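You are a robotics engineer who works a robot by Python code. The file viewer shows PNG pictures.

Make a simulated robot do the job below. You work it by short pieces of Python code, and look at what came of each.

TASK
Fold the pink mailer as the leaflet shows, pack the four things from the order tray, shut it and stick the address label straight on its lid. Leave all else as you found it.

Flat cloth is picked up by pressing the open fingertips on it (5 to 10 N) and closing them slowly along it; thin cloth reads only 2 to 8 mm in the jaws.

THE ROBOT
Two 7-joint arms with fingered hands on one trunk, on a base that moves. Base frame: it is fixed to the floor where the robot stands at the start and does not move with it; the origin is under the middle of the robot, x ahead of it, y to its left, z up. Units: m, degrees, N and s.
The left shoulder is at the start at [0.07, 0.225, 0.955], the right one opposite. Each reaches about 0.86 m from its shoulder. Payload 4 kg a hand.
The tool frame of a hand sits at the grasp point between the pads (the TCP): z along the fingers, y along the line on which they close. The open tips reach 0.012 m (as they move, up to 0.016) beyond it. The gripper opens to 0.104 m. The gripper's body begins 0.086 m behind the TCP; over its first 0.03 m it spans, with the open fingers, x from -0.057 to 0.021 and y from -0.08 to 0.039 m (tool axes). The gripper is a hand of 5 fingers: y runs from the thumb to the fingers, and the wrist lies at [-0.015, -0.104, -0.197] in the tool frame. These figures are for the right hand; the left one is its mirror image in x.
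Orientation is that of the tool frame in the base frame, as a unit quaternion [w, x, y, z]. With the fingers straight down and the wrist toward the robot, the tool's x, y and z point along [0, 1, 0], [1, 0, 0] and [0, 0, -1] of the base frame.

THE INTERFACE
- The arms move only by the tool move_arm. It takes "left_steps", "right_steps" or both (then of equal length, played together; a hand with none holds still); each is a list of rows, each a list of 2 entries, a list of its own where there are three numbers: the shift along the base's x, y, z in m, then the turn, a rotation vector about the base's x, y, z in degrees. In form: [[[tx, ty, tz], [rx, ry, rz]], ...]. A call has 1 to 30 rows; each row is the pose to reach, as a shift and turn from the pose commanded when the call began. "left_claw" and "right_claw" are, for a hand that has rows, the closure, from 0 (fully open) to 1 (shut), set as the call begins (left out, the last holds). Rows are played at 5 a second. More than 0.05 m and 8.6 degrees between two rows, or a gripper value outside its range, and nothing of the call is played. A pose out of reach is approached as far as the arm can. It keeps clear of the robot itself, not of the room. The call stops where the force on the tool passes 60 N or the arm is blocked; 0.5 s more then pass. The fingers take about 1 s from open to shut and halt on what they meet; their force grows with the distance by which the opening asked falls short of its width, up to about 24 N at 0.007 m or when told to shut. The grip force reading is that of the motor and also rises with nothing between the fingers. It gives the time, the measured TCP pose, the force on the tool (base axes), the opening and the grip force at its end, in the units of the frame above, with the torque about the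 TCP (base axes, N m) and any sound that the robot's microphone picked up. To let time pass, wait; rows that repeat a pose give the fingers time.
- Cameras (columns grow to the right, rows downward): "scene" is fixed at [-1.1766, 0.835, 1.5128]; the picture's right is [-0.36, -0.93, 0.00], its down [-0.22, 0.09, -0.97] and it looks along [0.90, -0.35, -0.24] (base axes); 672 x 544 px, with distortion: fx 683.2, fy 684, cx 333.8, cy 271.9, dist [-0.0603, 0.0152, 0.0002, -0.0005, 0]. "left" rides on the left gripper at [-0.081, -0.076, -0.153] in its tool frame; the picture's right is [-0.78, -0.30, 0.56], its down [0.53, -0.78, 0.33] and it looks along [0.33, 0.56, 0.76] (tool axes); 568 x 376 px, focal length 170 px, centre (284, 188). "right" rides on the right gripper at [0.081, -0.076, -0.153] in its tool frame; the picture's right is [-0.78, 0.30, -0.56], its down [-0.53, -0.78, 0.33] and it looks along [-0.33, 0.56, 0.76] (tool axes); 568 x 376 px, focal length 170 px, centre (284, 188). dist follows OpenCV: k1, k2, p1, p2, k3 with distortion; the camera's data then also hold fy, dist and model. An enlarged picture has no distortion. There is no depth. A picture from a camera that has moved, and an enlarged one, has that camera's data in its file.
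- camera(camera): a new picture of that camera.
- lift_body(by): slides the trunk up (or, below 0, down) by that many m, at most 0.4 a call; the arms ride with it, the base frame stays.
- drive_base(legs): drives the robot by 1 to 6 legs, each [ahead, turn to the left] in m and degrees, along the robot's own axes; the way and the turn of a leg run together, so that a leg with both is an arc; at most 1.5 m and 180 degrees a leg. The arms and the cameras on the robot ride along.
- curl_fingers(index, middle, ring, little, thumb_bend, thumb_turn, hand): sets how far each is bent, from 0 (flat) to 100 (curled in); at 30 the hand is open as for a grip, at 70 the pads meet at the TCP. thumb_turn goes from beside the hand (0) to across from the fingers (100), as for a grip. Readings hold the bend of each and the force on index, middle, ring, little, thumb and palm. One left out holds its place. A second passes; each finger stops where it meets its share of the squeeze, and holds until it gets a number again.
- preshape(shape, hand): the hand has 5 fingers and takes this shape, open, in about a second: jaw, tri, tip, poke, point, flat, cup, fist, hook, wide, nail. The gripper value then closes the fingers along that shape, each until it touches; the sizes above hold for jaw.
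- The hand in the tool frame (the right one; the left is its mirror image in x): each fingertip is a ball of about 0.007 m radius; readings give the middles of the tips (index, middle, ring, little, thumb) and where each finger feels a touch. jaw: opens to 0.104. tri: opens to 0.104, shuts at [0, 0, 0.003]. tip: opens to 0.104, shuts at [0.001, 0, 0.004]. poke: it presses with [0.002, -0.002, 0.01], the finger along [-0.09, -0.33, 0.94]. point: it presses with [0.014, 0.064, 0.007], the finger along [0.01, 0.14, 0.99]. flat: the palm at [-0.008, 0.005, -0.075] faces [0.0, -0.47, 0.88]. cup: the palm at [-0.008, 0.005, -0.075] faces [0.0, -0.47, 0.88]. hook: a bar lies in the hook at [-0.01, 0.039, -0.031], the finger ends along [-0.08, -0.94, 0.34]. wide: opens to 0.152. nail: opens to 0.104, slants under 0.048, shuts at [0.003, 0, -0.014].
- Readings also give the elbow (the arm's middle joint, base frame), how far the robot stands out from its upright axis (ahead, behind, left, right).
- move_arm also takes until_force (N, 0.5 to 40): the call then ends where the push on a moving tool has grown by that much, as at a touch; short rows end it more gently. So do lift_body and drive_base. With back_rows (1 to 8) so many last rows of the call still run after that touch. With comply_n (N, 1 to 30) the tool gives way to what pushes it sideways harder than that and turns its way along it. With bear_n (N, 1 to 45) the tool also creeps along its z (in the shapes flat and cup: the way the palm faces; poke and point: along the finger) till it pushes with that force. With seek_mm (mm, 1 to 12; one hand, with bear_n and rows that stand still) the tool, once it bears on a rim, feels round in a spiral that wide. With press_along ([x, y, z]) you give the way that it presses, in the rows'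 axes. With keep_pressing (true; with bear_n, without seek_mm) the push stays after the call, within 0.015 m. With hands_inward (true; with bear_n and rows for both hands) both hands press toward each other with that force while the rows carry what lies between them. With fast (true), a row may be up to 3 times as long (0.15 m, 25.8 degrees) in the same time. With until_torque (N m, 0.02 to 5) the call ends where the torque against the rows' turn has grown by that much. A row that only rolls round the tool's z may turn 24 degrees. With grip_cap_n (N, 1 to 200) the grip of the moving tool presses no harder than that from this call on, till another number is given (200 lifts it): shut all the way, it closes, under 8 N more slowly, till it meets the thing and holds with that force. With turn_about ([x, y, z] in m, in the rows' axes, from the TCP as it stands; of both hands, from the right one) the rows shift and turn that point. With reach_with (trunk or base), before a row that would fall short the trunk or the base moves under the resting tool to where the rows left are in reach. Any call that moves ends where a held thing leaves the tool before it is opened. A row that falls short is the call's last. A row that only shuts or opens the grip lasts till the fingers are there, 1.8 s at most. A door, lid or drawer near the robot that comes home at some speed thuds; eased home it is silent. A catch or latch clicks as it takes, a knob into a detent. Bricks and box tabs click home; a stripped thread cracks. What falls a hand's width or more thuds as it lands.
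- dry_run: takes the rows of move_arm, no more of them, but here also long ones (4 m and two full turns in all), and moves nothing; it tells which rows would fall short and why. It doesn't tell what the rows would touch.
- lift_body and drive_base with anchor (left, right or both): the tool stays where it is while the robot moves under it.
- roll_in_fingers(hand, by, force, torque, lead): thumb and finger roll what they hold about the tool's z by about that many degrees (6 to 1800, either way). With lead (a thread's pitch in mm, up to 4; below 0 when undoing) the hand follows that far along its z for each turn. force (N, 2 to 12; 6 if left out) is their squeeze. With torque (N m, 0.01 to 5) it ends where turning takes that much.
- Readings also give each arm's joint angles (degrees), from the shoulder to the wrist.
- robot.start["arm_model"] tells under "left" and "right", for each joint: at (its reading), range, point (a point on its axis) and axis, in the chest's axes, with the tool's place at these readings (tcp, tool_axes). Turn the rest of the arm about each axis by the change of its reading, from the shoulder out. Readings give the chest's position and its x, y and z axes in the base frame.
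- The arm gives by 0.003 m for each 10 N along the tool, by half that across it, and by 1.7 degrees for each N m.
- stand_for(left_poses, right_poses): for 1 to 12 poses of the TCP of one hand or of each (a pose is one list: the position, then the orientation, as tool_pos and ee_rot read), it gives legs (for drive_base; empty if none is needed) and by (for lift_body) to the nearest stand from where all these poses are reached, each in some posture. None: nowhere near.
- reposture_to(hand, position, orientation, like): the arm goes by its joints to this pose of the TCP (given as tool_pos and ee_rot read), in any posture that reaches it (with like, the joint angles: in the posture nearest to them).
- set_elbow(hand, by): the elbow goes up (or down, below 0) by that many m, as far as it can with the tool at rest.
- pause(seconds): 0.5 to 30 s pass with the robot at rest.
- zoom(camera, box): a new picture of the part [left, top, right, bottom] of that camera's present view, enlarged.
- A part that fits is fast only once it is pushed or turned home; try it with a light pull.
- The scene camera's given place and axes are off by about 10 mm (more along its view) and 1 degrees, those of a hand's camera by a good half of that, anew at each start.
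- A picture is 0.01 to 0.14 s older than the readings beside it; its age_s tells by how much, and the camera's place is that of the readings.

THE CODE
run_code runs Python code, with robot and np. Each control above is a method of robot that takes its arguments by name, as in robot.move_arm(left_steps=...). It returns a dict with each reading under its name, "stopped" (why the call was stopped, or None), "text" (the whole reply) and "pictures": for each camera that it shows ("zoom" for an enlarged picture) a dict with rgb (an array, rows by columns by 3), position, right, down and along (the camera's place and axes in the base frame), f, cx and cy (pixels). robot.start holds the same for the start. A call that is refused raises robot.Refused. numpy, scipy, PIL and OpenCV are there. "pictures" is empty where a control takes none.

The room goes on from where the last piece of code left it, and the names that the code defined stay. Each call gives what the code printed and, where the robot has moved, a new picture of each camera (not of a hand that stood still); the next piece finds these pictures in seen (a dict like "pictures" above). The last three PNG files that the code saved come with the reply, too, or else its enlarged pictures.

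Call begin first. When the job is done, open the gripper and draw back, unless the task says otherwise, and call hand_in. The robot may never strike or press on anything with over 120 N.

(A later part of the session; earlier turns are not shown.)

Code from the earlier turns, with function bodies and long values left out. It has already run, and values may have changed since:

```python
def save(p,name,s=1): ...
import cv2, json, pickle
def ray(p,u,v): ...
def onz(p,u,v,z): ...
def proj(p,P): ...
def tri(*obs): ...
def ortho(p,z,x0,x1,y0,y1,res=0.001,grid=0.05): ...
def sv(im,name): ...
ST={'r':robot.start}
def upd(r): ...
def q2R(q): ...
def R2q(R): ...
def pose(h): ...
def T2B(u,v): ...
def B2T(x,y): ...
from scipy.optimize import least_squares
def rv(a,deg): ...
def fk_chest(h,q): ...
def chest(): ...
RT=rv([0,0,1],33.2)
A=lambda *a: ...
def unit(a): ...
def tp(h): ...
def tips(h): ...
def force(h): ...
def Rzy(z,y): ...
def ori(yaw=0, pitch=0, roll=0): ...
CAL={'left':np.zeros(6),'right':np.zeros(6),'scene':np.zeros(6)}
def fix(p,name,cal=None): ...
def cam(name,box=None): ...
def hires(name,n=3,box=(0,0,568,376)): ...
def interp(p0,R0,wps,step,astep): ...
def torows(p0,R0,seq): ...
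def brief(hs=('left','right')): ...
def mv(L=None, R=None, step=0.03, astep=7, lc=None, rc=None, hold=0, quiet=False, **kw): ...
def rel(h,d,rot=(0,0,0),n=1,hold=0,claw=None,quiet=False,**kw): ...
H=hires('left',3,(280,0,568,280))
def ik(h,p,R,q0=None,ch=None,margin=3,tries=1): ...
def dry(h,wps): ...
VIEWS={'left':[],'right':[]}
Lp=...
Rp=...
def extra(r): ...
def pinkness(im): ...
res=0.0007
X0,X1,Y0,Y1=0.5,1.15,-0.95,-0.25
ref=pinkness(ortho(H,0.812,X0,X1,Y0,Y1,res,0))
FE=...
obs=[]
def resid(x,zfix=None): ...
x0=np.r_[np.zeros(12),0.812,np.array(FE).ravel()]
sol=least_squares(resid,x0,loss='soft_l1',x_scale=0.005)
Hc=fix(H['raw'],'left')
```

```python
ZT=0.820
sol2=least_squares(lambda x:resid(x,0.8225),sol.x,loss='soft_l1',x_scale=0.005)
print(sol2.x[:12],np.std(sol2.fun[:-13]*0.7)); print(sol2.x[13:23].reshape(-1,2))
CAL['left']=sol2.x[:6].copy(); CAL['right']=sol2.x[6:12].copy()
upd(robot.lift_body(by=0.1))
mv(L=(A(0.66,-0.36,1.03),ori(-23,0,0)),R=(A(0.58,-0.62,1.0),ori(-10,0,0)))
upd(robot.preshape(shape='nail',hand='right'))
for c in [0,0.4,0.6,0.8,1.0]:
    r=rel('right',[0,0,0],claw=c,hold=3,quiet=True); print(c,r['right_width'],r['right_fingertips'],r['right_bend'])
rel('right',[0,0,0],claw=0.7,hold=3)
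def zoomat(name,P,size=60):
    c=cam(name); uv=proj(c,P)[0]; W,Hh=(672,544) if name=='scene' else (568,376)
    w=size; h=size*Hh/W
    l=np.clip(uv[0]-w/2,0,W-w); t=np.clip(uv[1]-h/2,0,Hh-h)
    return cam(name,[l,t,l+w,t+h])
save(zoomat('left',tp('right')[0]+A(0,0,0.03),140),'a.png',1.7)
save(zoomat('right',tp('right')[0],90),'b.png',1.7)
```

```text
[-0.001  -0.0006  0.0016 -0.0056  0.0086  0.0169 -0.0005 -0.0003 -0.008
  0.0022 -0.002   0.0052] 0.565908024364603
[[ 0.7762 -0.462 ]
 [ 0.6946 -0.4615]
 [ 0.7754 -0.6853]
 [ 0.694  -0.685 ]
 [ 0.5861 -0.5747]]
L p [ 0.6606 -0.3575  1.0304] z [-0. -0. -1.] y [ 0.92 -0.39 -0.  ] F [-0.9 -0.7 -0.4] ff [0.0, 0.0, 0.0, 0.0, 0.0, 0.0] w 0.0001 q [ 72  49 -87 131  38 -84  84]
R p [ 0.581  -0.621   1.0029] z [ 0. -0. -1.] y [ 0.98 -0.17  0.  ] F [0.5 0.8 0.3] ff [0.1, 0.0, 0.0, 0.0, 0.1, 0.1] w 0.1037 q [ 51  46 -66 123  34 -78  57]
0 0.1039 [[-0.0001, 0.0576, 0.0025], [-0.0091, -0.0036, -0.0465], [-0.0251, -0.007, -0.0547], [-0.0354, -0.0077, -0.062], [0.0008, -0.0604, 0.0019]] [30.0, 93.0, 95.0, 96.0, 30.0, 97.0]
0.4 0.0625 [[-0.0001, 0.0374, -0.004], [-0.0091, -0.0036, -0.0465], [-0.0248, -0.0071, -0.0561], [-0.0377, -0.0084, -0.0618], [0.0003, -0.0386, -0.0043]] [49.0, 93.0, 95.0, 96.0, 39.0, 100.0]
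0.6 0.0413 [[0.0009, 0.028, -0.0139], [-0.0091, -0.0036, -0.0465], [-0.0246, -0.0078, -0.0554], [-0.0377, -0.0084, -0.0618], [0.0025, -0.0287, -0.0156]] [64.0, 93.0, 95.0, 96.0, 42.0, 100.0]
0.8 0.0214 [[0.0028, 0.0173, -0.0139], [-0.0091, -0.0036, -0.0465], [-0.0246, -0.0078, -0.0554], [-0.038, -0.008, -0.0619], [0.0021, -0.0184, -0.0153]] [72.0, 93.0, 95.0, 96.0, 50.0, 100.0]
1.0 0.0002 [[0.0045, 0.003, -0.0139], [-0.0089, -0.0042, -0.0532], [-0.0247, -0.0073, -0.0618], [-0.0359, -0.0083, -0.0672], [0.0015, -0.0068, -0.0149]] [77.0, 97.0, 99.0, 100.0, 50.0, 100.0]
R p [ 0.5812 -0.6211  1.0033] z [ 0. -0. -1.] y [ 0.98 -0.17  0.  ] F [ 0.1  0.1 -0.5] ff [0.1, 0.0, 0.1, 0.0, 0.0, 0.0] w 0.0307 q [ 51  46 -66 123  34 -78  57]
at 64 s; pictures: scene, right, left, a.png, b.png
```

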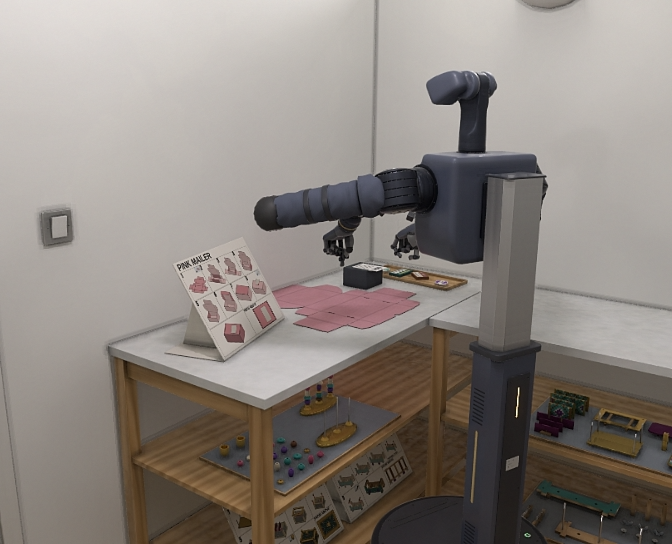

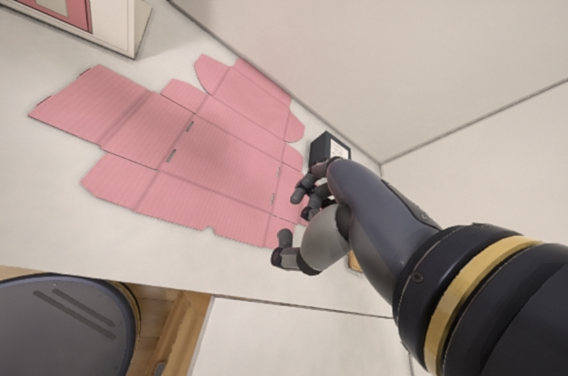

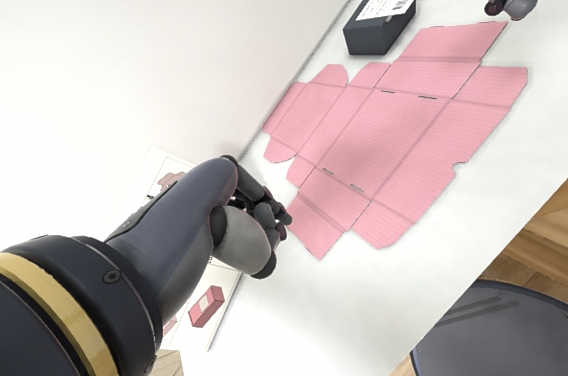

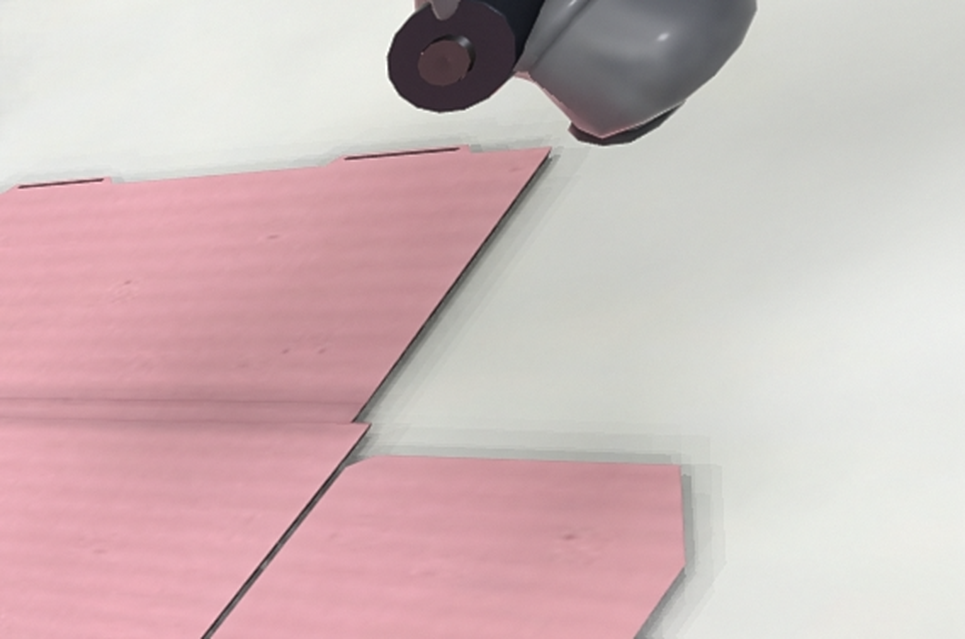

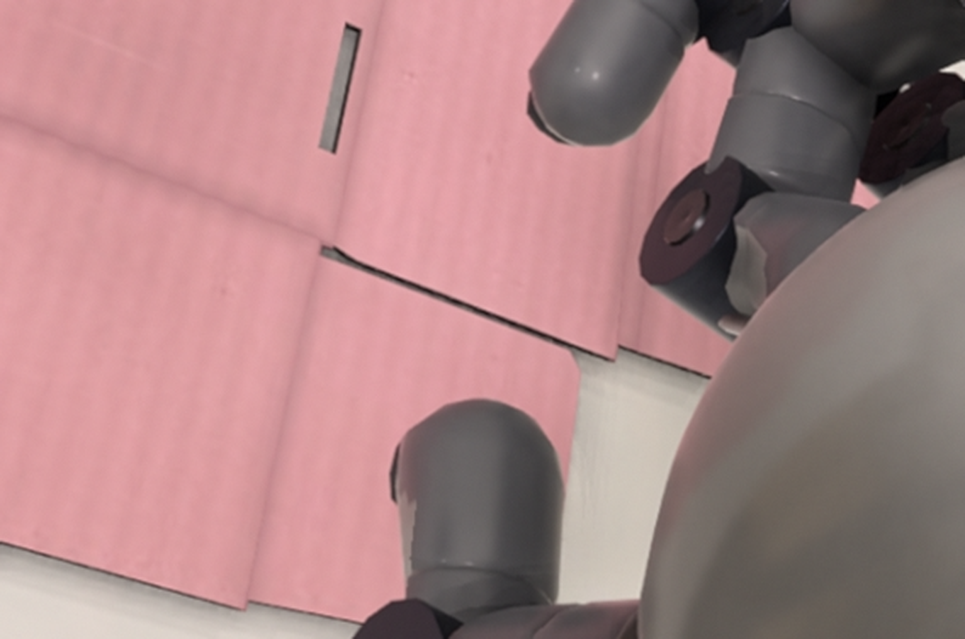

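```python
print(ik('left',A(0.64,-0.42,0.93),ori(-75,30,0)),ik('right',A(0.66,-0.66,0.98),ori(-10,0,0)))
mv(L=(A(0.64,-0.42,0.93),ori(-75,30,0)),R=(A(0.66,-0.66,0.98),ori(-10,0,0)))
ims=[]
ims.append(zoomat('left',tp('right')[0]+A(0,0,0.04),150)['rgb'])
for s in ['poke','point','tip']:
    upd(robot.preshape(shape=s,hand='right')); upd(robot.pause(seconds=0.5)); print(s,ST['r']['right_fingertips'],ST['r']['right_bend'])
    ims.append(zoomat('left',tp('right')[0]+A(0,0,0.04),150)['rgb'])
sv(np.vstack([np.hstack(ims[:2]),np.hstack(ims[2:])]),'a.png')
```

```text
(np.float64(6.323284835617519e-05), array([ 46.6314,  54.8946, -87.2928, 112.7814, -16.7651, -11.4417,
        73.97  ]), array([0.573 , 0.0534, 1.1631]), array([ 0.6056, -0.2335,  1.0486])) (np.float64(3.5360812034294516e-06), array([ 54.6753,  40.1593, -65.9638, 102.8192,  38.0856, -68.4917,
        46.8624]), array([ 0.2851, -0.81  ,  1.1579]), array([ 0.5545, -0.6567,  1.1772]))
L p [ 0.6404 -0.4203  0.9295] z [ 0.13 -0.49 -0.86] y [ 0.23 -0.83  0.5 ] F [-0.4  0.5  0.2] ff [0.0, 0.0, 0.0, 0.0, 0.1, 0.0] w 0.0001 q [ 46  55 -87 112 -18 -11  75]
R p [ 0.6601 -0.6572  0.9803] z [-0.  0. -1.] y [ 0.98 -0.17 -0.  ] F [ 0.4 -0.4 -0.7] ff [0.1, 0.0, 0.1, 0.1, 0.0, 0.0] w 0.0307 q [ 54  40 -65 103  38 -69  47]
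poke [[0.0021, 0.0018, 0.0025], [-0.0094, -0.0041, -0.0472], [-0.0248, -0.0067, -0.0549], [-0.0372, -0.0079, -0.0622], [0.006, -0.003, -0.0413]] [71.0, 93.0, 95.0, 96.0, 100.0, 100.0]
point [[0.0143, 0.0633, 0.0], [-0.0097, -0.0067, -0.057], [-0.0245, -0.0104, -0.0621], [-0.0367, -0.0103, -0.0669], [0.0182, 0.0305, -0.0266]] [29.0, 100.0, 100.0, 100.0, 99.0, 87.0]
tip [[-0.0003, 0.0585, 0.0024], [-0.0096, -0.0037, -0.0479], [-0.0239, -0.0069, -0.0565], [-0.036, -0.0083, -0.0625], [0.0001, -0.0602, 0.0006]] [31.0, 93.0, 95.0, 96.0, 34.0, 97.0]
at 74 s; pictures: scene, right, left, a.png
```

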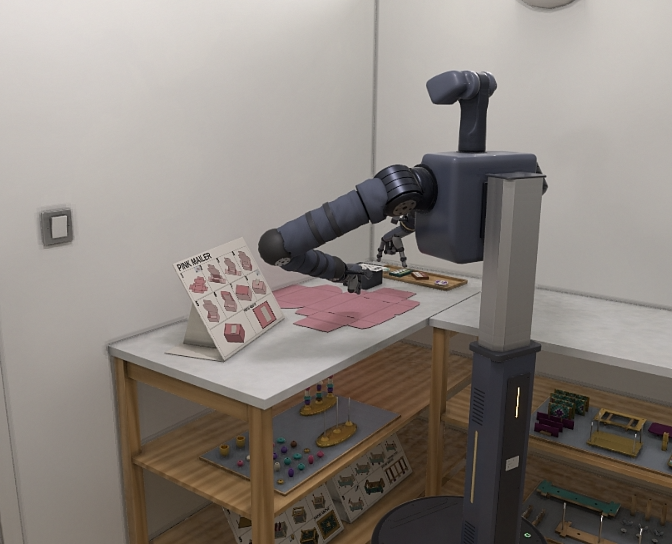

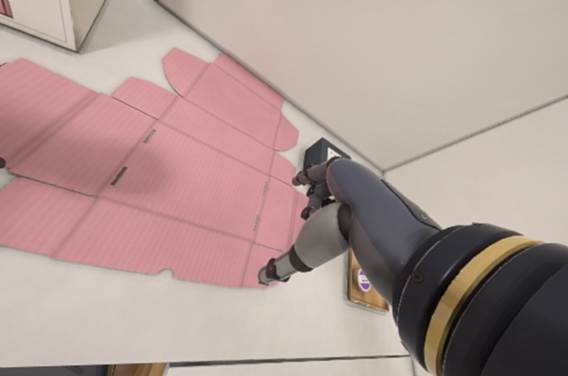

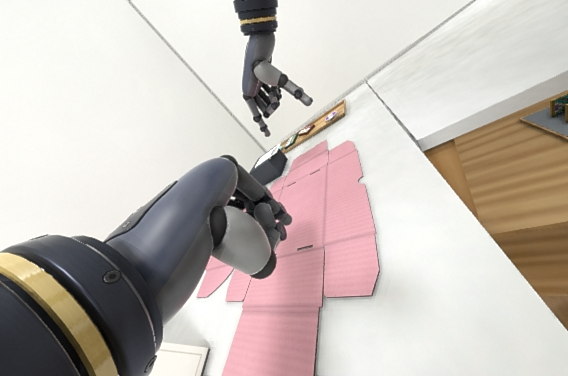

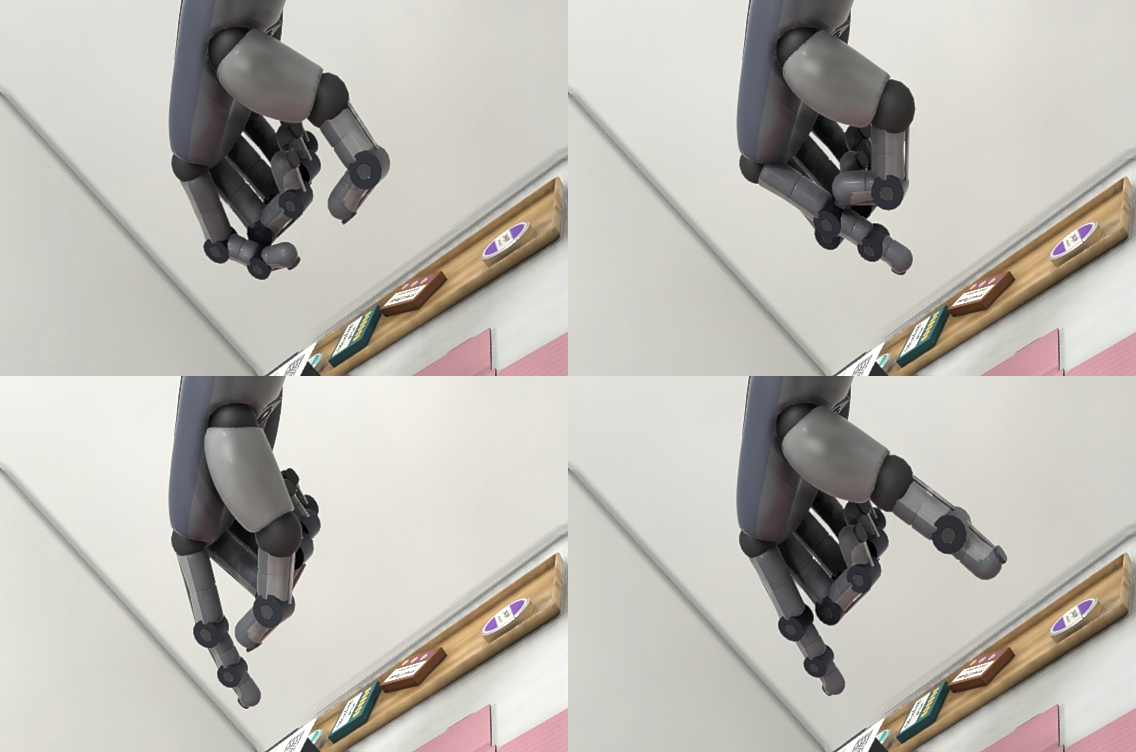

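```python
def planeview(p,O,ex,ey,x0,x1,y0,y1,res=0.0003,grid=0.01):
    xs=np.arange(x0,x1,res); ys=np.arange(y0,y1,res); X,Y=np.meshgrid(xs,ys)
    P=O+X.reshape(-1,1)*ex+Y.reshape(-1,1)*ey
    uv=proj(p,P).astype(np.float32)
    im=cv2.remap(np.ascontiguousarray(p['rgb']).astype(np.uint8),uv[:,0].reshape(X.shape),uv[:,1].reshape(X.shape),cv2.INTER_CUBIC)
    for x in np.arange(np.ceil(x0/grid)*grid,x1,grid):
        c=int(round((x-x0)/res))
        if round(x/grid)%2==0: cv2.putText(im,'%d'%round(x*1000),(c-10,10),0,0.35,(255,0,0),1)
        for y in np.arange(np.ceil(y0/grid)*grid,y1,grid): cv2.circle(im,(c,int(round((y-y0)/res))),1,(0,0,255),-1)
    for y in np.arange(np.ceil(y0/grid)*grid,y1,grid):
        if round(y/grid)%2==0: cv2.putText(im,'%d'%round(y*1000),(0,int(round((y-y0)/res))+4),0,0.35,(255,0,0),1)
    return im
mv(R=(A(0.58,-0.68,1.0),ori(15,0,0)),L=(A(0.62,-0.40,0.90),ori(-75,35,0)))
def handview():
    p,R=tp('right'); c=zoomat('left',p+A(0,0,0.04),160)
    im=planeview(c,p+R[:,0]*0.004,R[:,1],R[:,2],-0.08,0.12,-0.15,0.02,0.0004)
    for t in ST['r']['right_fingertips']: cv2.circle(im,(int((t[1]+0.08)/0.0004),int((t[2]+0.15)/0.0004)),3,(0,255,0),-1)
    print(ST['r']['right_fingertips'],ST['r']['right_bend'])
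    return im
ims=[]
upd(robot.preshape(shape='nail',hand='right')); rel('right',[0,0,0],claw=0.6,hold=4,quiet=True); ims.append(handview())
rel('right',[0,0,0],claw=0.5,hold=4,quiet=True); ims.append(handview())
upd(robot.preshape(shape='point',hand='right')); upd(robot.pause(seconds=0.5)); ims.append(handview())
upd(robot.curl_fingers(index=0,middle=100,ring=100,little=100,thumb_bend=100,thumb_turn=100,hand='right')); upd(robot.pause(seconds=0.5)); ims.append(handview())
upd(robot.curl_fingers(index=30,thumb_bend=30,thumb_turn=0,hand='right')); upd(robot.pause(seconds=0.5)); ims.append(handview())
upd(robot.preshape(shape='jaw',hand='right')); rel('right',[0,0,0],claw=0.9,hold=4,quiet=True); ims.append(handview())
sv(np.vstack([np.hstack(ims[:3]),np.hstack(ims[3:])]),'a.png')
```

```text
L p [ 0.6218 -0.401   0.902 ] z [ 0.15 -0.55 -0.82] y [ 0.21 -0.79  0.57] F [-0.6  0.2  0. ] ff [0.0, 0.0, 0.0, 0.1, 0.0, 0.0] w 0.0001 q [ 21  54 -64 111 -32  -3  75]
R p [ 0.5812 -0.6813  0.9985] z [ 0.   -0.01 -1.  ] y [ 0.97  0.26 -0.  ] F [ 0.4  0.2 -0.3] ff [0.1, 0.0, 0.0, 0.0, 0.0, 0.0] w 0.0912 q [ 54  58 -66 113  61 -55  16]
[[0.0007, 0.027, -0.0142], [-0.0096, -0.0037, -0.0479], [-0.0239, -0.0069, -0.0565], [-0.036, -0.0083, -0.0625], [0.0006, -0.0285, -0.0148]] [64.0, 93.0, 95.0, 96.0, 41.0, 100.0]
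[[-0.0005, 0.0328, -0.0103], [-0.0096, -0.0037, -0.0479], [-0.0239, -0.0069, -0.0565], [-0.036, -0.0083, -0.0625], [0.0007, -0.0336, -0.0122]] [57.0, 93.0, 95.0, 96.0, 38.0, 100.0]
[[0.0137, 0.0636, 0.0002], [-0.0083, -0.0066, -0.0584], [-0.0254, -0.0098, -0.0625], [-0.0369, -0.01, -0.0675], [0.0176, 0.0312, -0.0269]] [29.0, 100.0, 100.0, 100.0, 98.0, 87.0]
[[0.0111, 0.0952, -0.0246], [-0.0083, -0.0066, -0.0584], [-0.024, -0.009, -0.0626], [-0.0369, -0.01, -0.0675], [0.0109, 0.0358, -0.0341]] [0.0, 100.0, 100.0, 100.0, 100.0, 93.0]
[[0.007, 0.0613, 0.0017], [-0.0083, -0.0066, -0.0584], [-0.024, -0.009, -0.0626], [-0.0369, -0.01, -0.0675], [0.064, -0.0571, -0.0163]] [29.0, 100.0, 100.0, 100.0, 31.0, 57.0]
[[0.0068, 0.0114, 0.0052], [-0.0111, 0.0124, 0.0043], [-0.0269, 0.0137, 0.0002], [-0.0426, 0.0144, -0.0122], [-0.0004, -0.0129, 0.0034]] [66.0, 66.0, 66.0, 66.0, 66.0, 100.0]
at 91 s; pictures: scene, right, left, a.png
```

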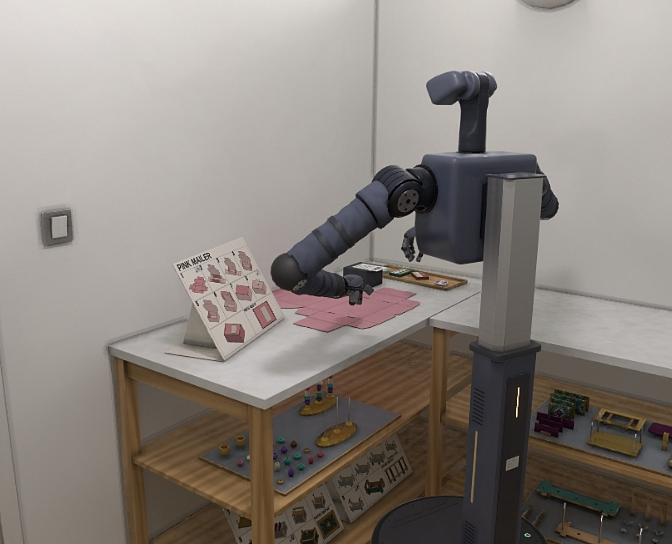

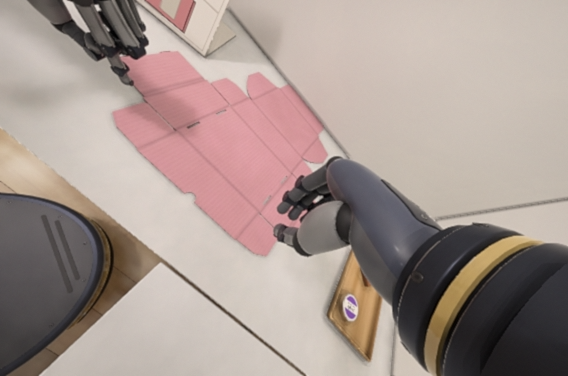

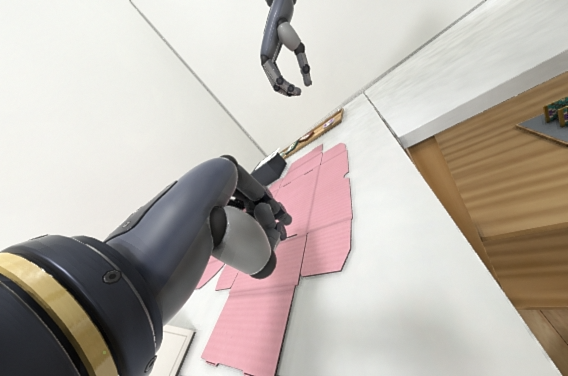

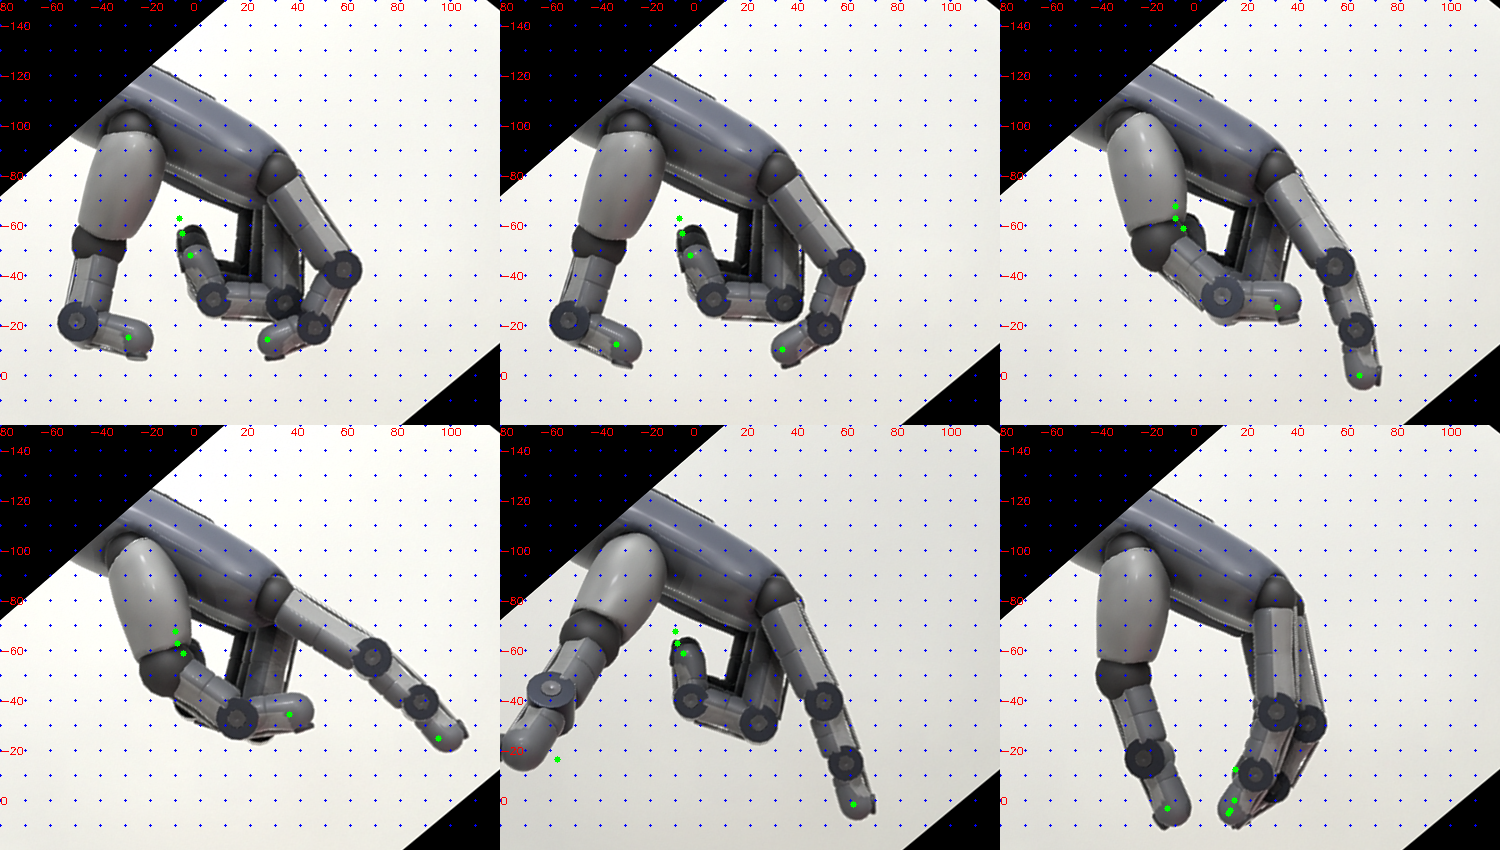

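```python
mv(L=(A(0.62,-0.33,1.08),ori(-30,0,0)),quiet=True)
upd(robot.preshape(shape='jaw',hand='right'))
mv(R=[(A(0.72,-0.60,0.95),ori(15,0,0)),(A(0.73,-0.59,0.85),ori(15,-1,0))],rc=0.2,hold=1)
rel('right',[0,0,-0.025],n=10,until_force=3)
print(tips('right'))
r=rel('right',[0,0,0],hold=3,bear_n=7)
r=rel('right',[-0.03,0,0],n=5,bear_n=7)
Hc=cam('left'); sv(ortho(Hc,0.8222,0.4,1.15,-0.92,-0.25,0.001,0.05),'a.png')
```

```text
R p [ 0.7279 -0.5923  0.8511] z [-0.02 -0.   -1.  ] y [ 0.96  0.26 -0.02] F [ 0.9  0.8 -0.3] ff [0.0, 0.0, 0.0, 0.0, 0.0, 0.0] w 0.0815 q [ 52  22 -72  71  50 -44  11]
  >> right_touch: [-, [-0.0094, 0.0482, 0.0117], -, -, -]
  >> stopped in row 8 (right hand): the force on the tool changed by as much as was asked; the commanded pose now lies on the row's line, as far along as the tool got
STOPPED stopped in row 8 (right hand): the force on the tool changed by as much as was asked; the commanded pose now lies on the row's line, as far along as the tool got
R p [ 0.7276 -0.5895  0.836 ] z [-0.01 -0.   -1.  ] y [ 0.96  0.26 -0.01] F [-0.3 -0.1  1.8] ff [0.1, 1.7, 0.1, 0.1, 0.0, 0.0] w 0.0816 q [ 51  21 -73  68  49 -42  11]
[[ 0.7724 -0.5711  0.8317]
 [ 0.7764 -0.5871  0.8312]
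 [ 0.7823 -0.6026  0.835 ]
 [ 0.7849 -0.6176  0.8506]
 [ 0.6799 -0.6029  0.8338]]
  >> right_touch: [-, [-0.0085, 0.0486, 0.0123], -, -, -]
R p [ 0.7282 -0.59    0.8333] z [-0. -0. -1.] y [ 0.97  0.26 -0.  ] F [-1.6  0.2  5.5] ff [0.1, 6.0, 0.0, 0.0, 0.0, 0.0] w 0.081 q [ 50  21 -72  68  49 -42  11]
  >> right_touch: [-, [-0.0098, 0.0488, 0.0118], -, -, -]
R p [ 0.7007 -0.5893  0.8361] z [ 0.  0. -1.] y [0.96 0.26 0.  ] F [ 2.5 -0.4  5.7] ff [0.1, 6.3, 0.0, 0.0, 0.1, 0.0] w 0.0811 q [ 48  26 -72  76  45 -43  15]
at 102 s; pictures: scene, right, left, a.png
```

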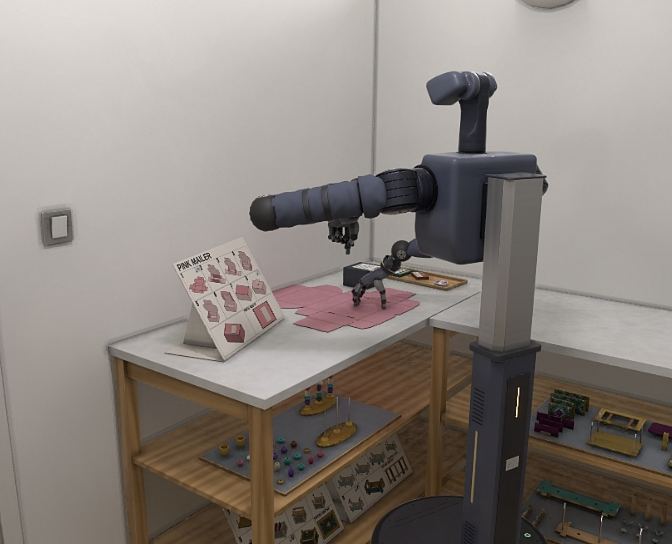

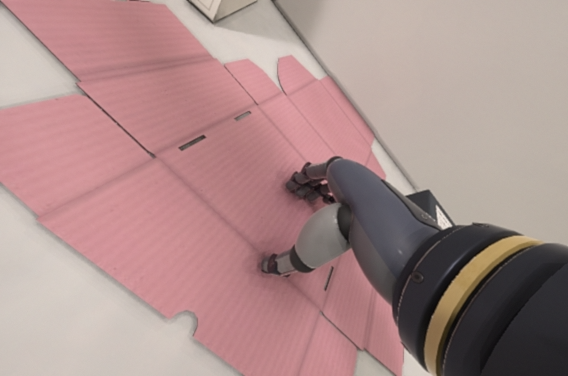

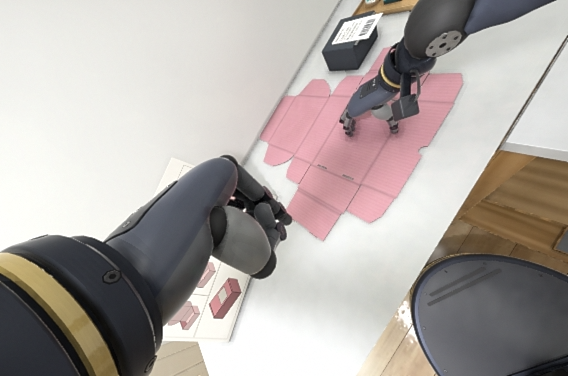

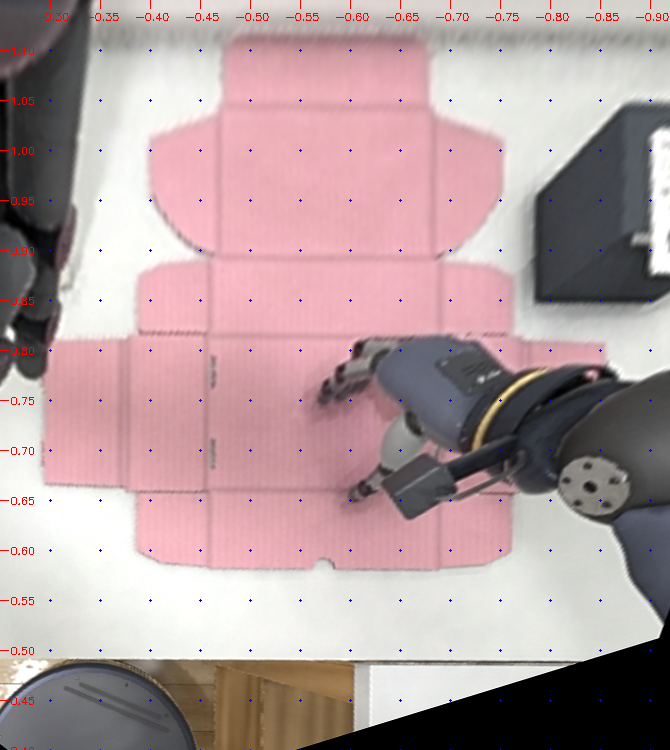

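```python
rel('right',[0,0,0.05],n=2,quiet=True)
upd(robot.preshape(shape='point',hand='right'))
def tipoff(h,i=0): return np.array(ST['r'][h+'_fingertips'][i])
def at(h,P,R,i=0,off=None):
    o=tipoff(h,i) if off is None else np.array(off); return (np.array(P,float)-R@o,R)
Rp_=ori(10,20,0)
mv(R=at('right',A(0.78,-0.575,0.845),Rp_),hold=1)
rel('right',[0,0,-0.025],n=10,until_force=3)
print(tips('right'))
r=rel('right',[0,0,0],hold=3,bear_n=5,press_along=[0,0,-1])
r=rel('right',[-0.03,0,0],n=5,bear_n=5,press_along=[0,0,-1])
Hc=cam('left'); sv(ortho(Hc,0.8222,0.4,1.15,-0.92,-0.25,0.001,0.05),'a.png')
```

```text
R p [ 0.7244 -0.6008  0.8236] z [ 0.34  0.07 -0.94] y [0.92 0.16 0.35] F [ 0.6 -0.5  0.3] ff [0.0, 0.0, 0.0, 0.0, 0.0, 0.0] w 0.0001 q [ 35  26 -62  75  22 -21  26]
  >> right_touch: [[0.0135, 0.0621, 0.0048], -, -, -, -]
  >> stopped in row 10 (right hand): the force on the tool changed by as much as was asked; the commanded pose now lies on the row's line, as far along as the tool got
STOPPED stopped in row 10 (right hand): the force on the tool changed by as much as was asked; the commanded pose now lies on the row's line, as far along as the tool got
R p [ 0.7229 -0.6001  0.8063] z [ 0.34  0.07 -0.94] y [0.92 0.16 0.35] F [0.3 0.3 2.2] ff [1.7, 0.0, 0.0, 0.0, 0.0, 0.1] w 0.0001 q [ 34  25 -62  72  22 -18  25]
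[[ 0.7803 -0.5758  0.8285]
 [ 0.6991 -0.6135  0.8586]
 [ 0.6977 -0.6301  0.8624]
 [ 0.6975 -0.6433  0.864 ]
 [ 0.7387 -0.5801  0.8426]]
  >> right_touch: [[0.0142, 0.0609, 0.0046], -, -, -, -]
R p [ 0.7243 -0.6007  0.8048] z [ 0.35  0.07 -0.93] y [0.92 0.16 0.36] F [0.2 0.3 4.6] ff [4.0, 0.1, 0.0, 0.0, 0.1, 0.1] w 0.0961 q [ 34  24 -62  71  22 -17  25]
  >> right_touch: [[0.0141, 0.0625, 0.0039], -, -, -, -]
R p [ 0.6956 -0.602   0.8043] z [ 0.35  0.07 -0.93] y [0.92 0.16 0.36] F [ 1.5 -1.3  4.6] ff [4.8, 0.0, 0.0, 0.0, 0.0, 0.1] w 0.0002 q [ 29  28 -58  78  18 -19  26]
at 111 s; pictures: scene, right, a.png
```

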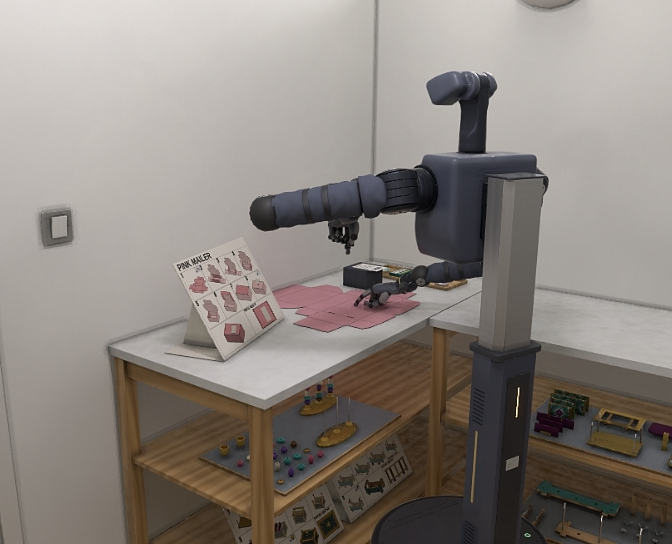

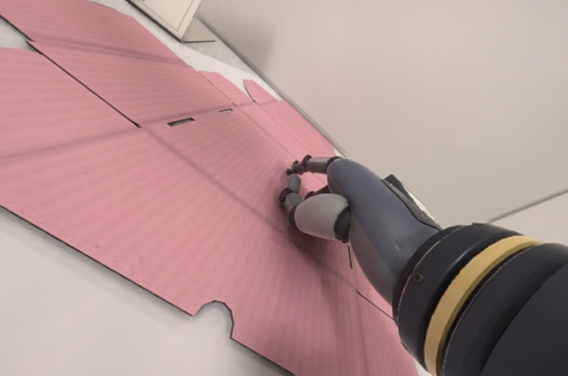

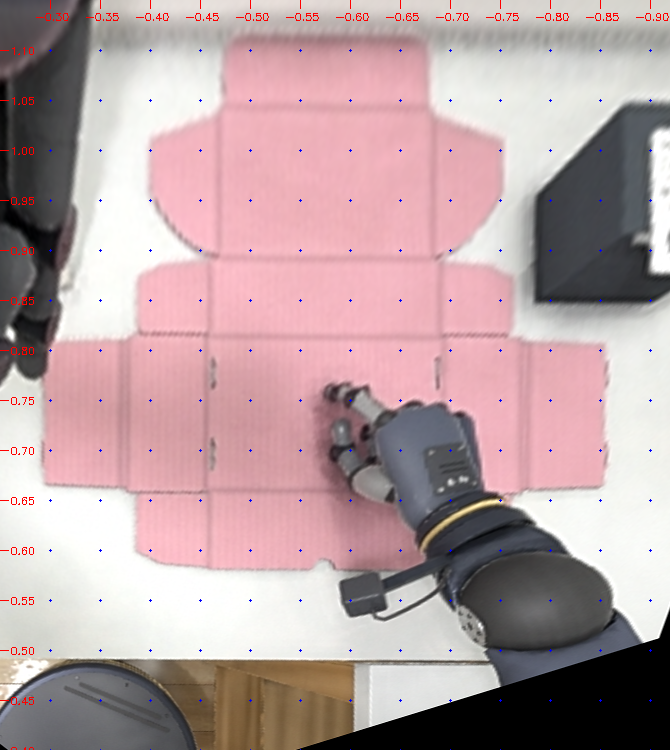

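```python
rel('right',[0,0,0.08],n=3,quiet=True)
mv(R=(A(0.56,-0.66,0.93),ori(10,10,0)),quiet=True)
upd(robot.preshape(shape='nail',hand='right')); rel('right',[0,0,0],claw=0.48,hold=4,quiet=True)
upd(robot.curl_fingers(index=100,hand='right')); print(ST['r']['right_fingertips'],ST['r']['right_bend'])
upd(robot.preshape(shape='point',hand='left'))
upd(robot.curl_fingers(index=15,thumb_bend=100,thumb_turn=100,hand='left')); print(ST['r']['left_fingertips'],ST['r']['left_bend'])
RLh=ori(-60,0,-10)
print(ik('left',*at('left',A(0.72,-0.51,0.83),RLh)))
mv(L=[at('left',A(0.72,-0.51,0.95),RLh),at('left',A(0.72,-0.51,0.845),RLh)],hold=1)
rel('left',[0,0,-0.025],n=10,until_force=3)
r=rel('left',[0,0,0],hold=3,bear_n=7,press_along=[0,0,-1],keep_pressing=True)
print(tips('left'))
```

```text
[[0.0055, 0.0037, -0.02], [-0.0105, -0.0043, -0.0468], [-0.0255, -0.0066, -0.0552], [-0.036, -0.0079, -0.0622], [0.0005, -0.0351, -0.0097]] [79.0, 93.0, 95.0, 96.0, 38.0, 100.0]
[[-0.0098, 0.0803, -0.0071], [0.011, -0.0067, -0.0567], [0.025, -0.0099, -0.06], [0.0366, -0.0105, -0.065], [-0.0115, 0.036, -0.0347]] [14.0, 100.0, 99.0, 98.0, 100.0, 92.0]
(np.float64(7.243340387555633e-05), array([ 59.8021,  36.6408, -99.4463,  87.842 ,  50.9385, -25.9202,
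        35.7942]), array([ 0.6232, -0.0536,  1.161 ]), array([ 0.6773, -0.3212,  1.0129]))
L p [ 0.6878 -0.4348  0.837 ] z [-0.15 -0.09 -0.98] y [ 0.5  -0.86 -0.  ] F [ 0.1 -0.8  0.2] ff [0.0, 0.0, 0.0, 0.0, 0.0, 0.0] w 0.0355 q [ 55  38 -89  90  52 -32  29]
  >> left_touch: [[-0.0082, 0.0776, -0.0025], -, -, -, -]
  >> stopped in row 10 (left hand): the force on the tool changed by as much as was asked; the commanded pose now lies on the row's line, as far along as the tool got
STOPPED stopped in row 10 (left hand): the force on the tool changed by as much as was asked; the commanded pose now lies on the row's line, as far along as the tool got
L p [ 0.6876 -0.4384  0.8184] z [-0.15 -0.1  -0.98] y [ 0.51 -0.86  0.01] F [ 0.3 -0.9  2.9] ff [3.1, 0.1, 0.0, 0.0, 0.1, 0.1] w 0.0346 q [ 52  37 -89  87  51 -30  29]
  >> left_still pressing with: 7
  >> left_touch: [[-0.0076, 0.0804, -0.0039], -, -, -, -]
L p [ 0.6877 -0.4382  0.8167] z [-0.14 -0.11 -0.98] y [ 0.51 -0.86  0.02] F [0.8 1.5 6.8] ff [6.2, 0.0, 0.0, 0.0, 0.1, 0.0] w 0.0352 q [ 52  37 -89  87  50 -29  29]
[[ 0.7216 -0.5107  0.8283]
 [ 0.7016 -0.4209  0.8704]
 [ 0.7124 -0.4108  0.8711]
 [ 0.7226 -0.404   0.8731]
 [ 0.7013 -0.4704  0.8528]]
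at 127 s; pictures: scene, right, left
```

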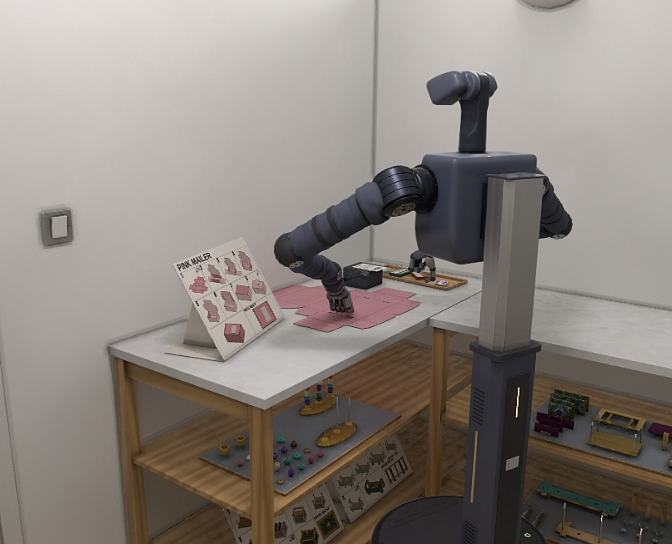

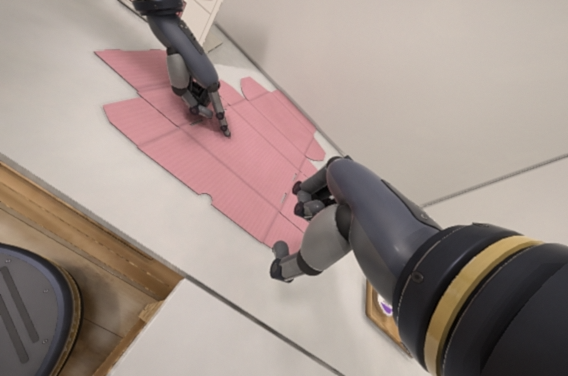

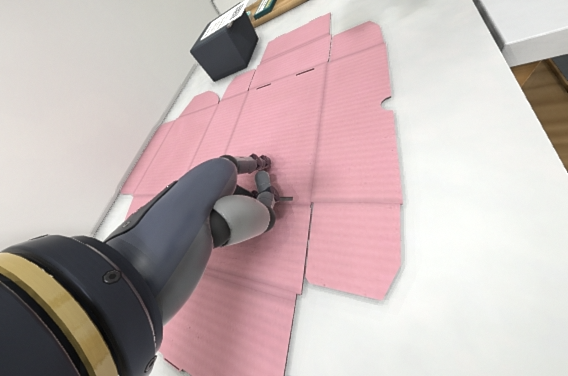

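```python
upd(robot.curl_fingers(index=0,hand='right')); print(ST['r']['right_fingertips'],ST['r']['right_bend'])
Rs=ori(0,8,0)
mv(R=at('right',A(0.562,-0.63,0.845),Rs,4),hold=1)
rel('right',[0,0,-0.025],n=10,until_force=2.5)
DN=[0,0,-1]
r=rel('right',[0,0,0],hold=2,bear_n=2.5,press_along=DN); print(tips('right')[4])
for i in range(3):
    r=rel('right',[0.005,0,0],n=2,hold=1,bear_n=2.5,press_along=DN); print(tips('right')[4])
save(zoomat('left',tips('right')[4],70),'a.png',1.5)
save(zoomat('right',tips('right')[4],70),'b.png',1.5)
```

```text
[[0.0062, 0.0039, -0.0299], [-0.0105, -0.0043, -0.0468], [-0.0255, -0.0066, -0.0552], [-0.036, -0.0079, -0.0622], [0.0005, -0.0351, -0.0097]] [82.0, 93.0, 95.0, 96.0, 38.0, 100.0]
  >> left_still pressing with: 7
  >> left_touch: [[-0.0091, 0.0906, -0.0137], -, -, -, -]
R p [ 0.5978 -0.6293  0.8376] z [ 0.14 -0.   -0.99] y [0.99 0.01 0.14] F [-1.  -0.5  1.2] ff [0.0, 0.0, 0.0, 0.0, 0.0, 0.1] w 0.0913 q [ 23  40 -55 102  15 -45  38]
  >> left_still pressing with: 7
  >> left_touch: [[-0.0083, 0.0911, -0.0139], -, -, -, -]
  >> stopped in row 9 (right hand): the force on the tool changed by as much as was asked; the commanded pose now lies on the row's line, as far along as the tool got
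STOPPED stopped in row 9 (right hand): the force on the tool changed by as much as was asked; the commanded pose now lies on the row's line, as far along as the tool got
R p [ 0.6005 -0.6323  0.8236] z [ 0.14 -0.   -0.99] y [0.99 0.01 0.14] F [-1.   0.1 -0.3] ff [0.0, 0.0, 0.1, 0.0, 0.2, 0.0] w 0.117 q [ 22  39 -55 100  14 -43  38]
  >> left_still pressing with: 7
  >> left_touch: [[-0.0074, 0.0908, -0.0147], -, -, -, -]
  >> right_touch: [-, -, -, -, [0.0049, -0.0322, -0.0021]]
R p [ 0.5991 -0.6315  0.8235] z [ 0.14  0.   -0.99] y [0.99 0.01 0.14] F [-1.4  0.8  3.3] ff [0.0, 0.1, 0.0, 0.0, 2.6, 0.0] w 0.1168 q [ 22  39 -55 100  14 -43  38]
[ 0.5623 -0.6314  0.8286]
  >> left_still pressing with: 7
  >> left_touch: [[-0.0092, 0.0911, -0.0153], -, -, -, -]
  >> right_touch: [-, -, -, -, [0.0037, -0.0323, -0.0014]]
R p [ 0.6052 -0.6316  0.823 ] z [ 0.14  0.   -0.99] y [0.99 0.01 0.14] F [-0.8 -0.5  1.7] ff [0.0, 0.0, 0.0, 0.0, 2.2, 0.1] w 0.1172 q [ 23  38 -55  99  15 -43  37]
[ 0.5685 -0.6315  0.8281]
  >> left_still pressing with: 7
  >> left_touch: [[-0.0089, 0.091, -0.0148], -, -, -, -]
  >> right_touch: [-, -, -, -, [0.0042, -0.0318, -0.0023]]
R p [ 0.6092 -0.6305  0.8223] z [ 0.14  0.   -0.99] y [0.99 0.01 0.14] F [-1.1 -0.1  4.4] ff [0.0, 0.0, 0.1, 0.0, 4.0, 0.1] w 0.1173 q [ 24  38 -56  98  15 -43  37]
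[ 0.5725 -0.6304  0.8274]
  >> left_still pressing with: 7
  >> left_touch: [[-0.0081, 0.0909, -0.0155], -, -, -, -]
  >> right_touch: [-, -, -, -, [-0.0004, -0.0346, -0.0038]]
R p [ 0.613  -0.6323  0.8226] z [ 0.14 -0.   -0.99] y [0.99 0.   0.14] F [-3.9 -0.1  4.7] ff [0.0, 0.1, 0.0, 0.0, 6.6, 0.1] w 0.1203 q [ 24  37 -56  97  16 -43  37]
[ 0.5732 -0.6319  0.8286]
at 137 s; pictures: scene, right, left, a.png, b.png
```

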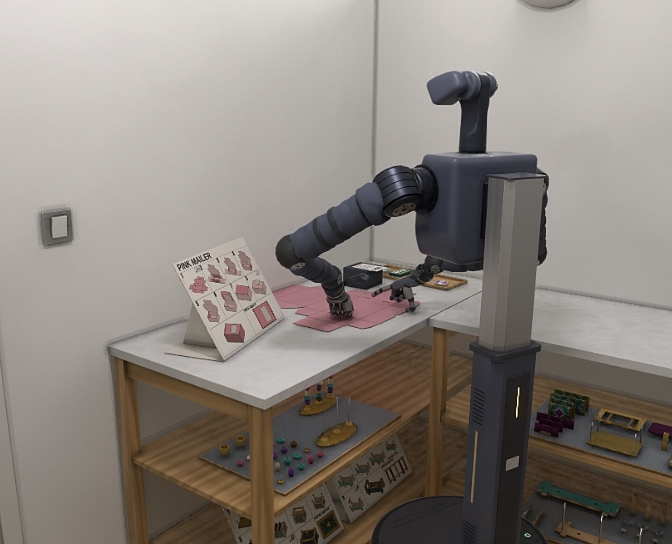

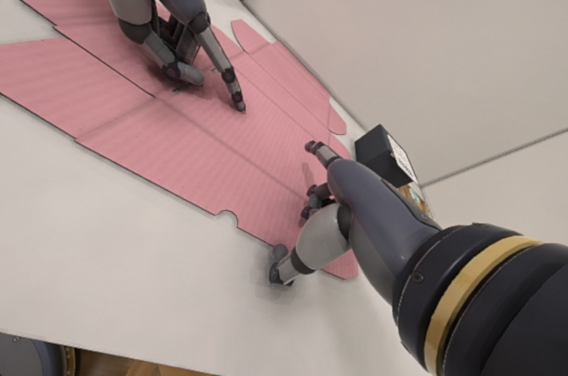

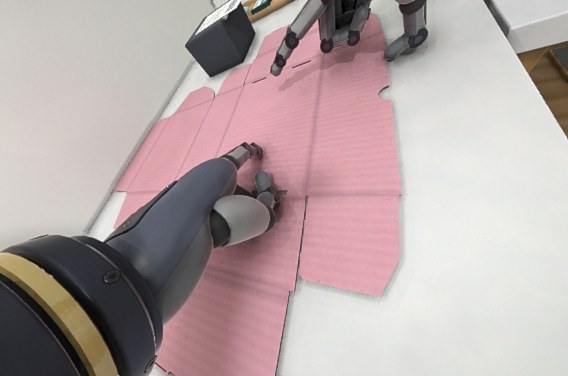

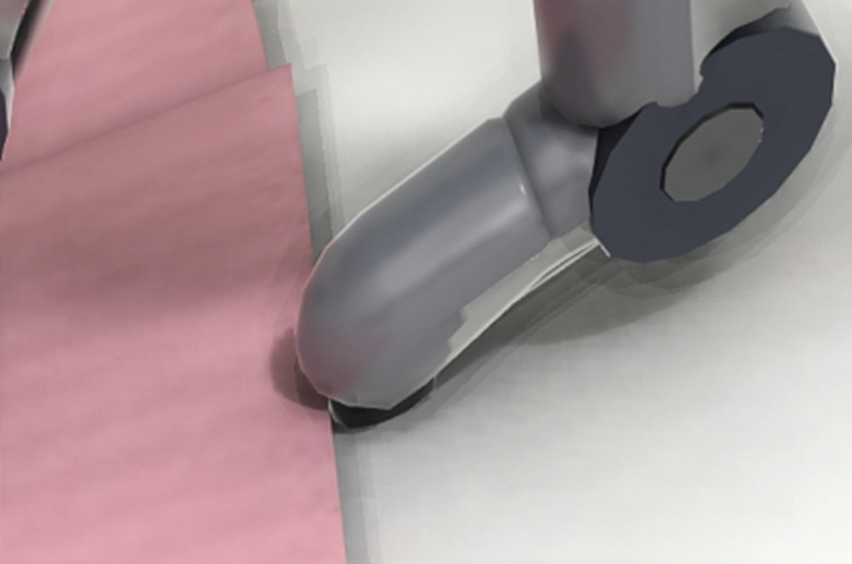

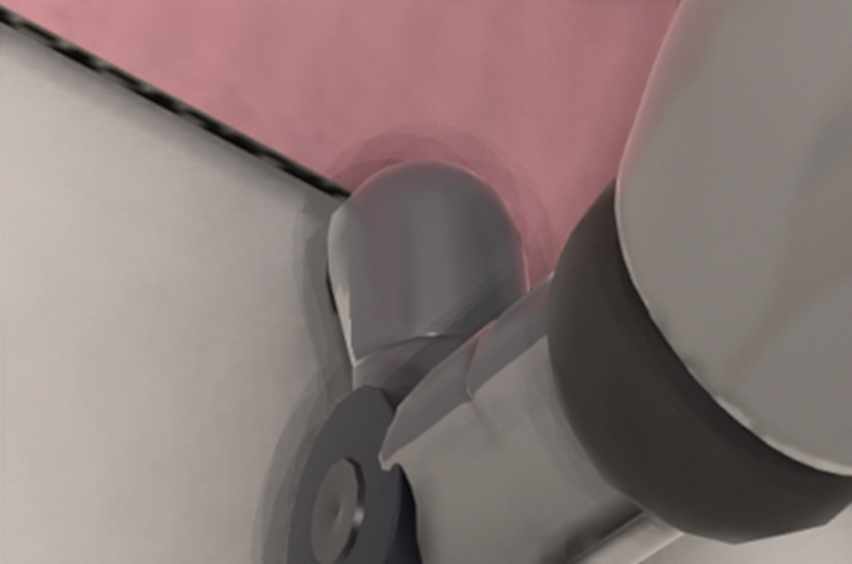

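```python
print(ST['r']['left_bend'],tips('left'),force('left'))
r=rel('right',[0.001,0,0.012],n=4,hold=1); print(tips('right')[4])
save(zoomat('left',tips('right')[4],70),'a.png',1.5)
save(zoomat('right',tips('right')[4],70),'b.png',1.5)
```

```text
[5.0, 100.0, 99.0, 98.0, 100.0, 93.0] [[ 0.7278 -0.5175  0.8282]
 [ 0.7003 -0.4199  0.8582]
 [ 0.7111 -0.4099  0.859 ]
 [ 0.7213 -0.4031  0.861 ]
 [ 0.6999 -0.4695  0.8407]] [-0.2892  1.3843  6.    ]
  >> left_still pressing with: 7
  >> left_touch: [[-0.009, 0.0905, -0.0148], -, -, -, -]
R p [ 0.616  -0.6317  0.8343] z [ 0.14  0.   -0.99] y [0.99 0.   0.14] F [ 0.7 -1.1  0.3] ff [0.0, 0.1, 0.0, 0.0, 0.1, 0.0] w 0.1177 q [ 25  38 -55  98  16 -44  36]
[ 0.5801 -0.6318  0.8389]
at 138 s; pictures: scene, right, a.png, b.png
```

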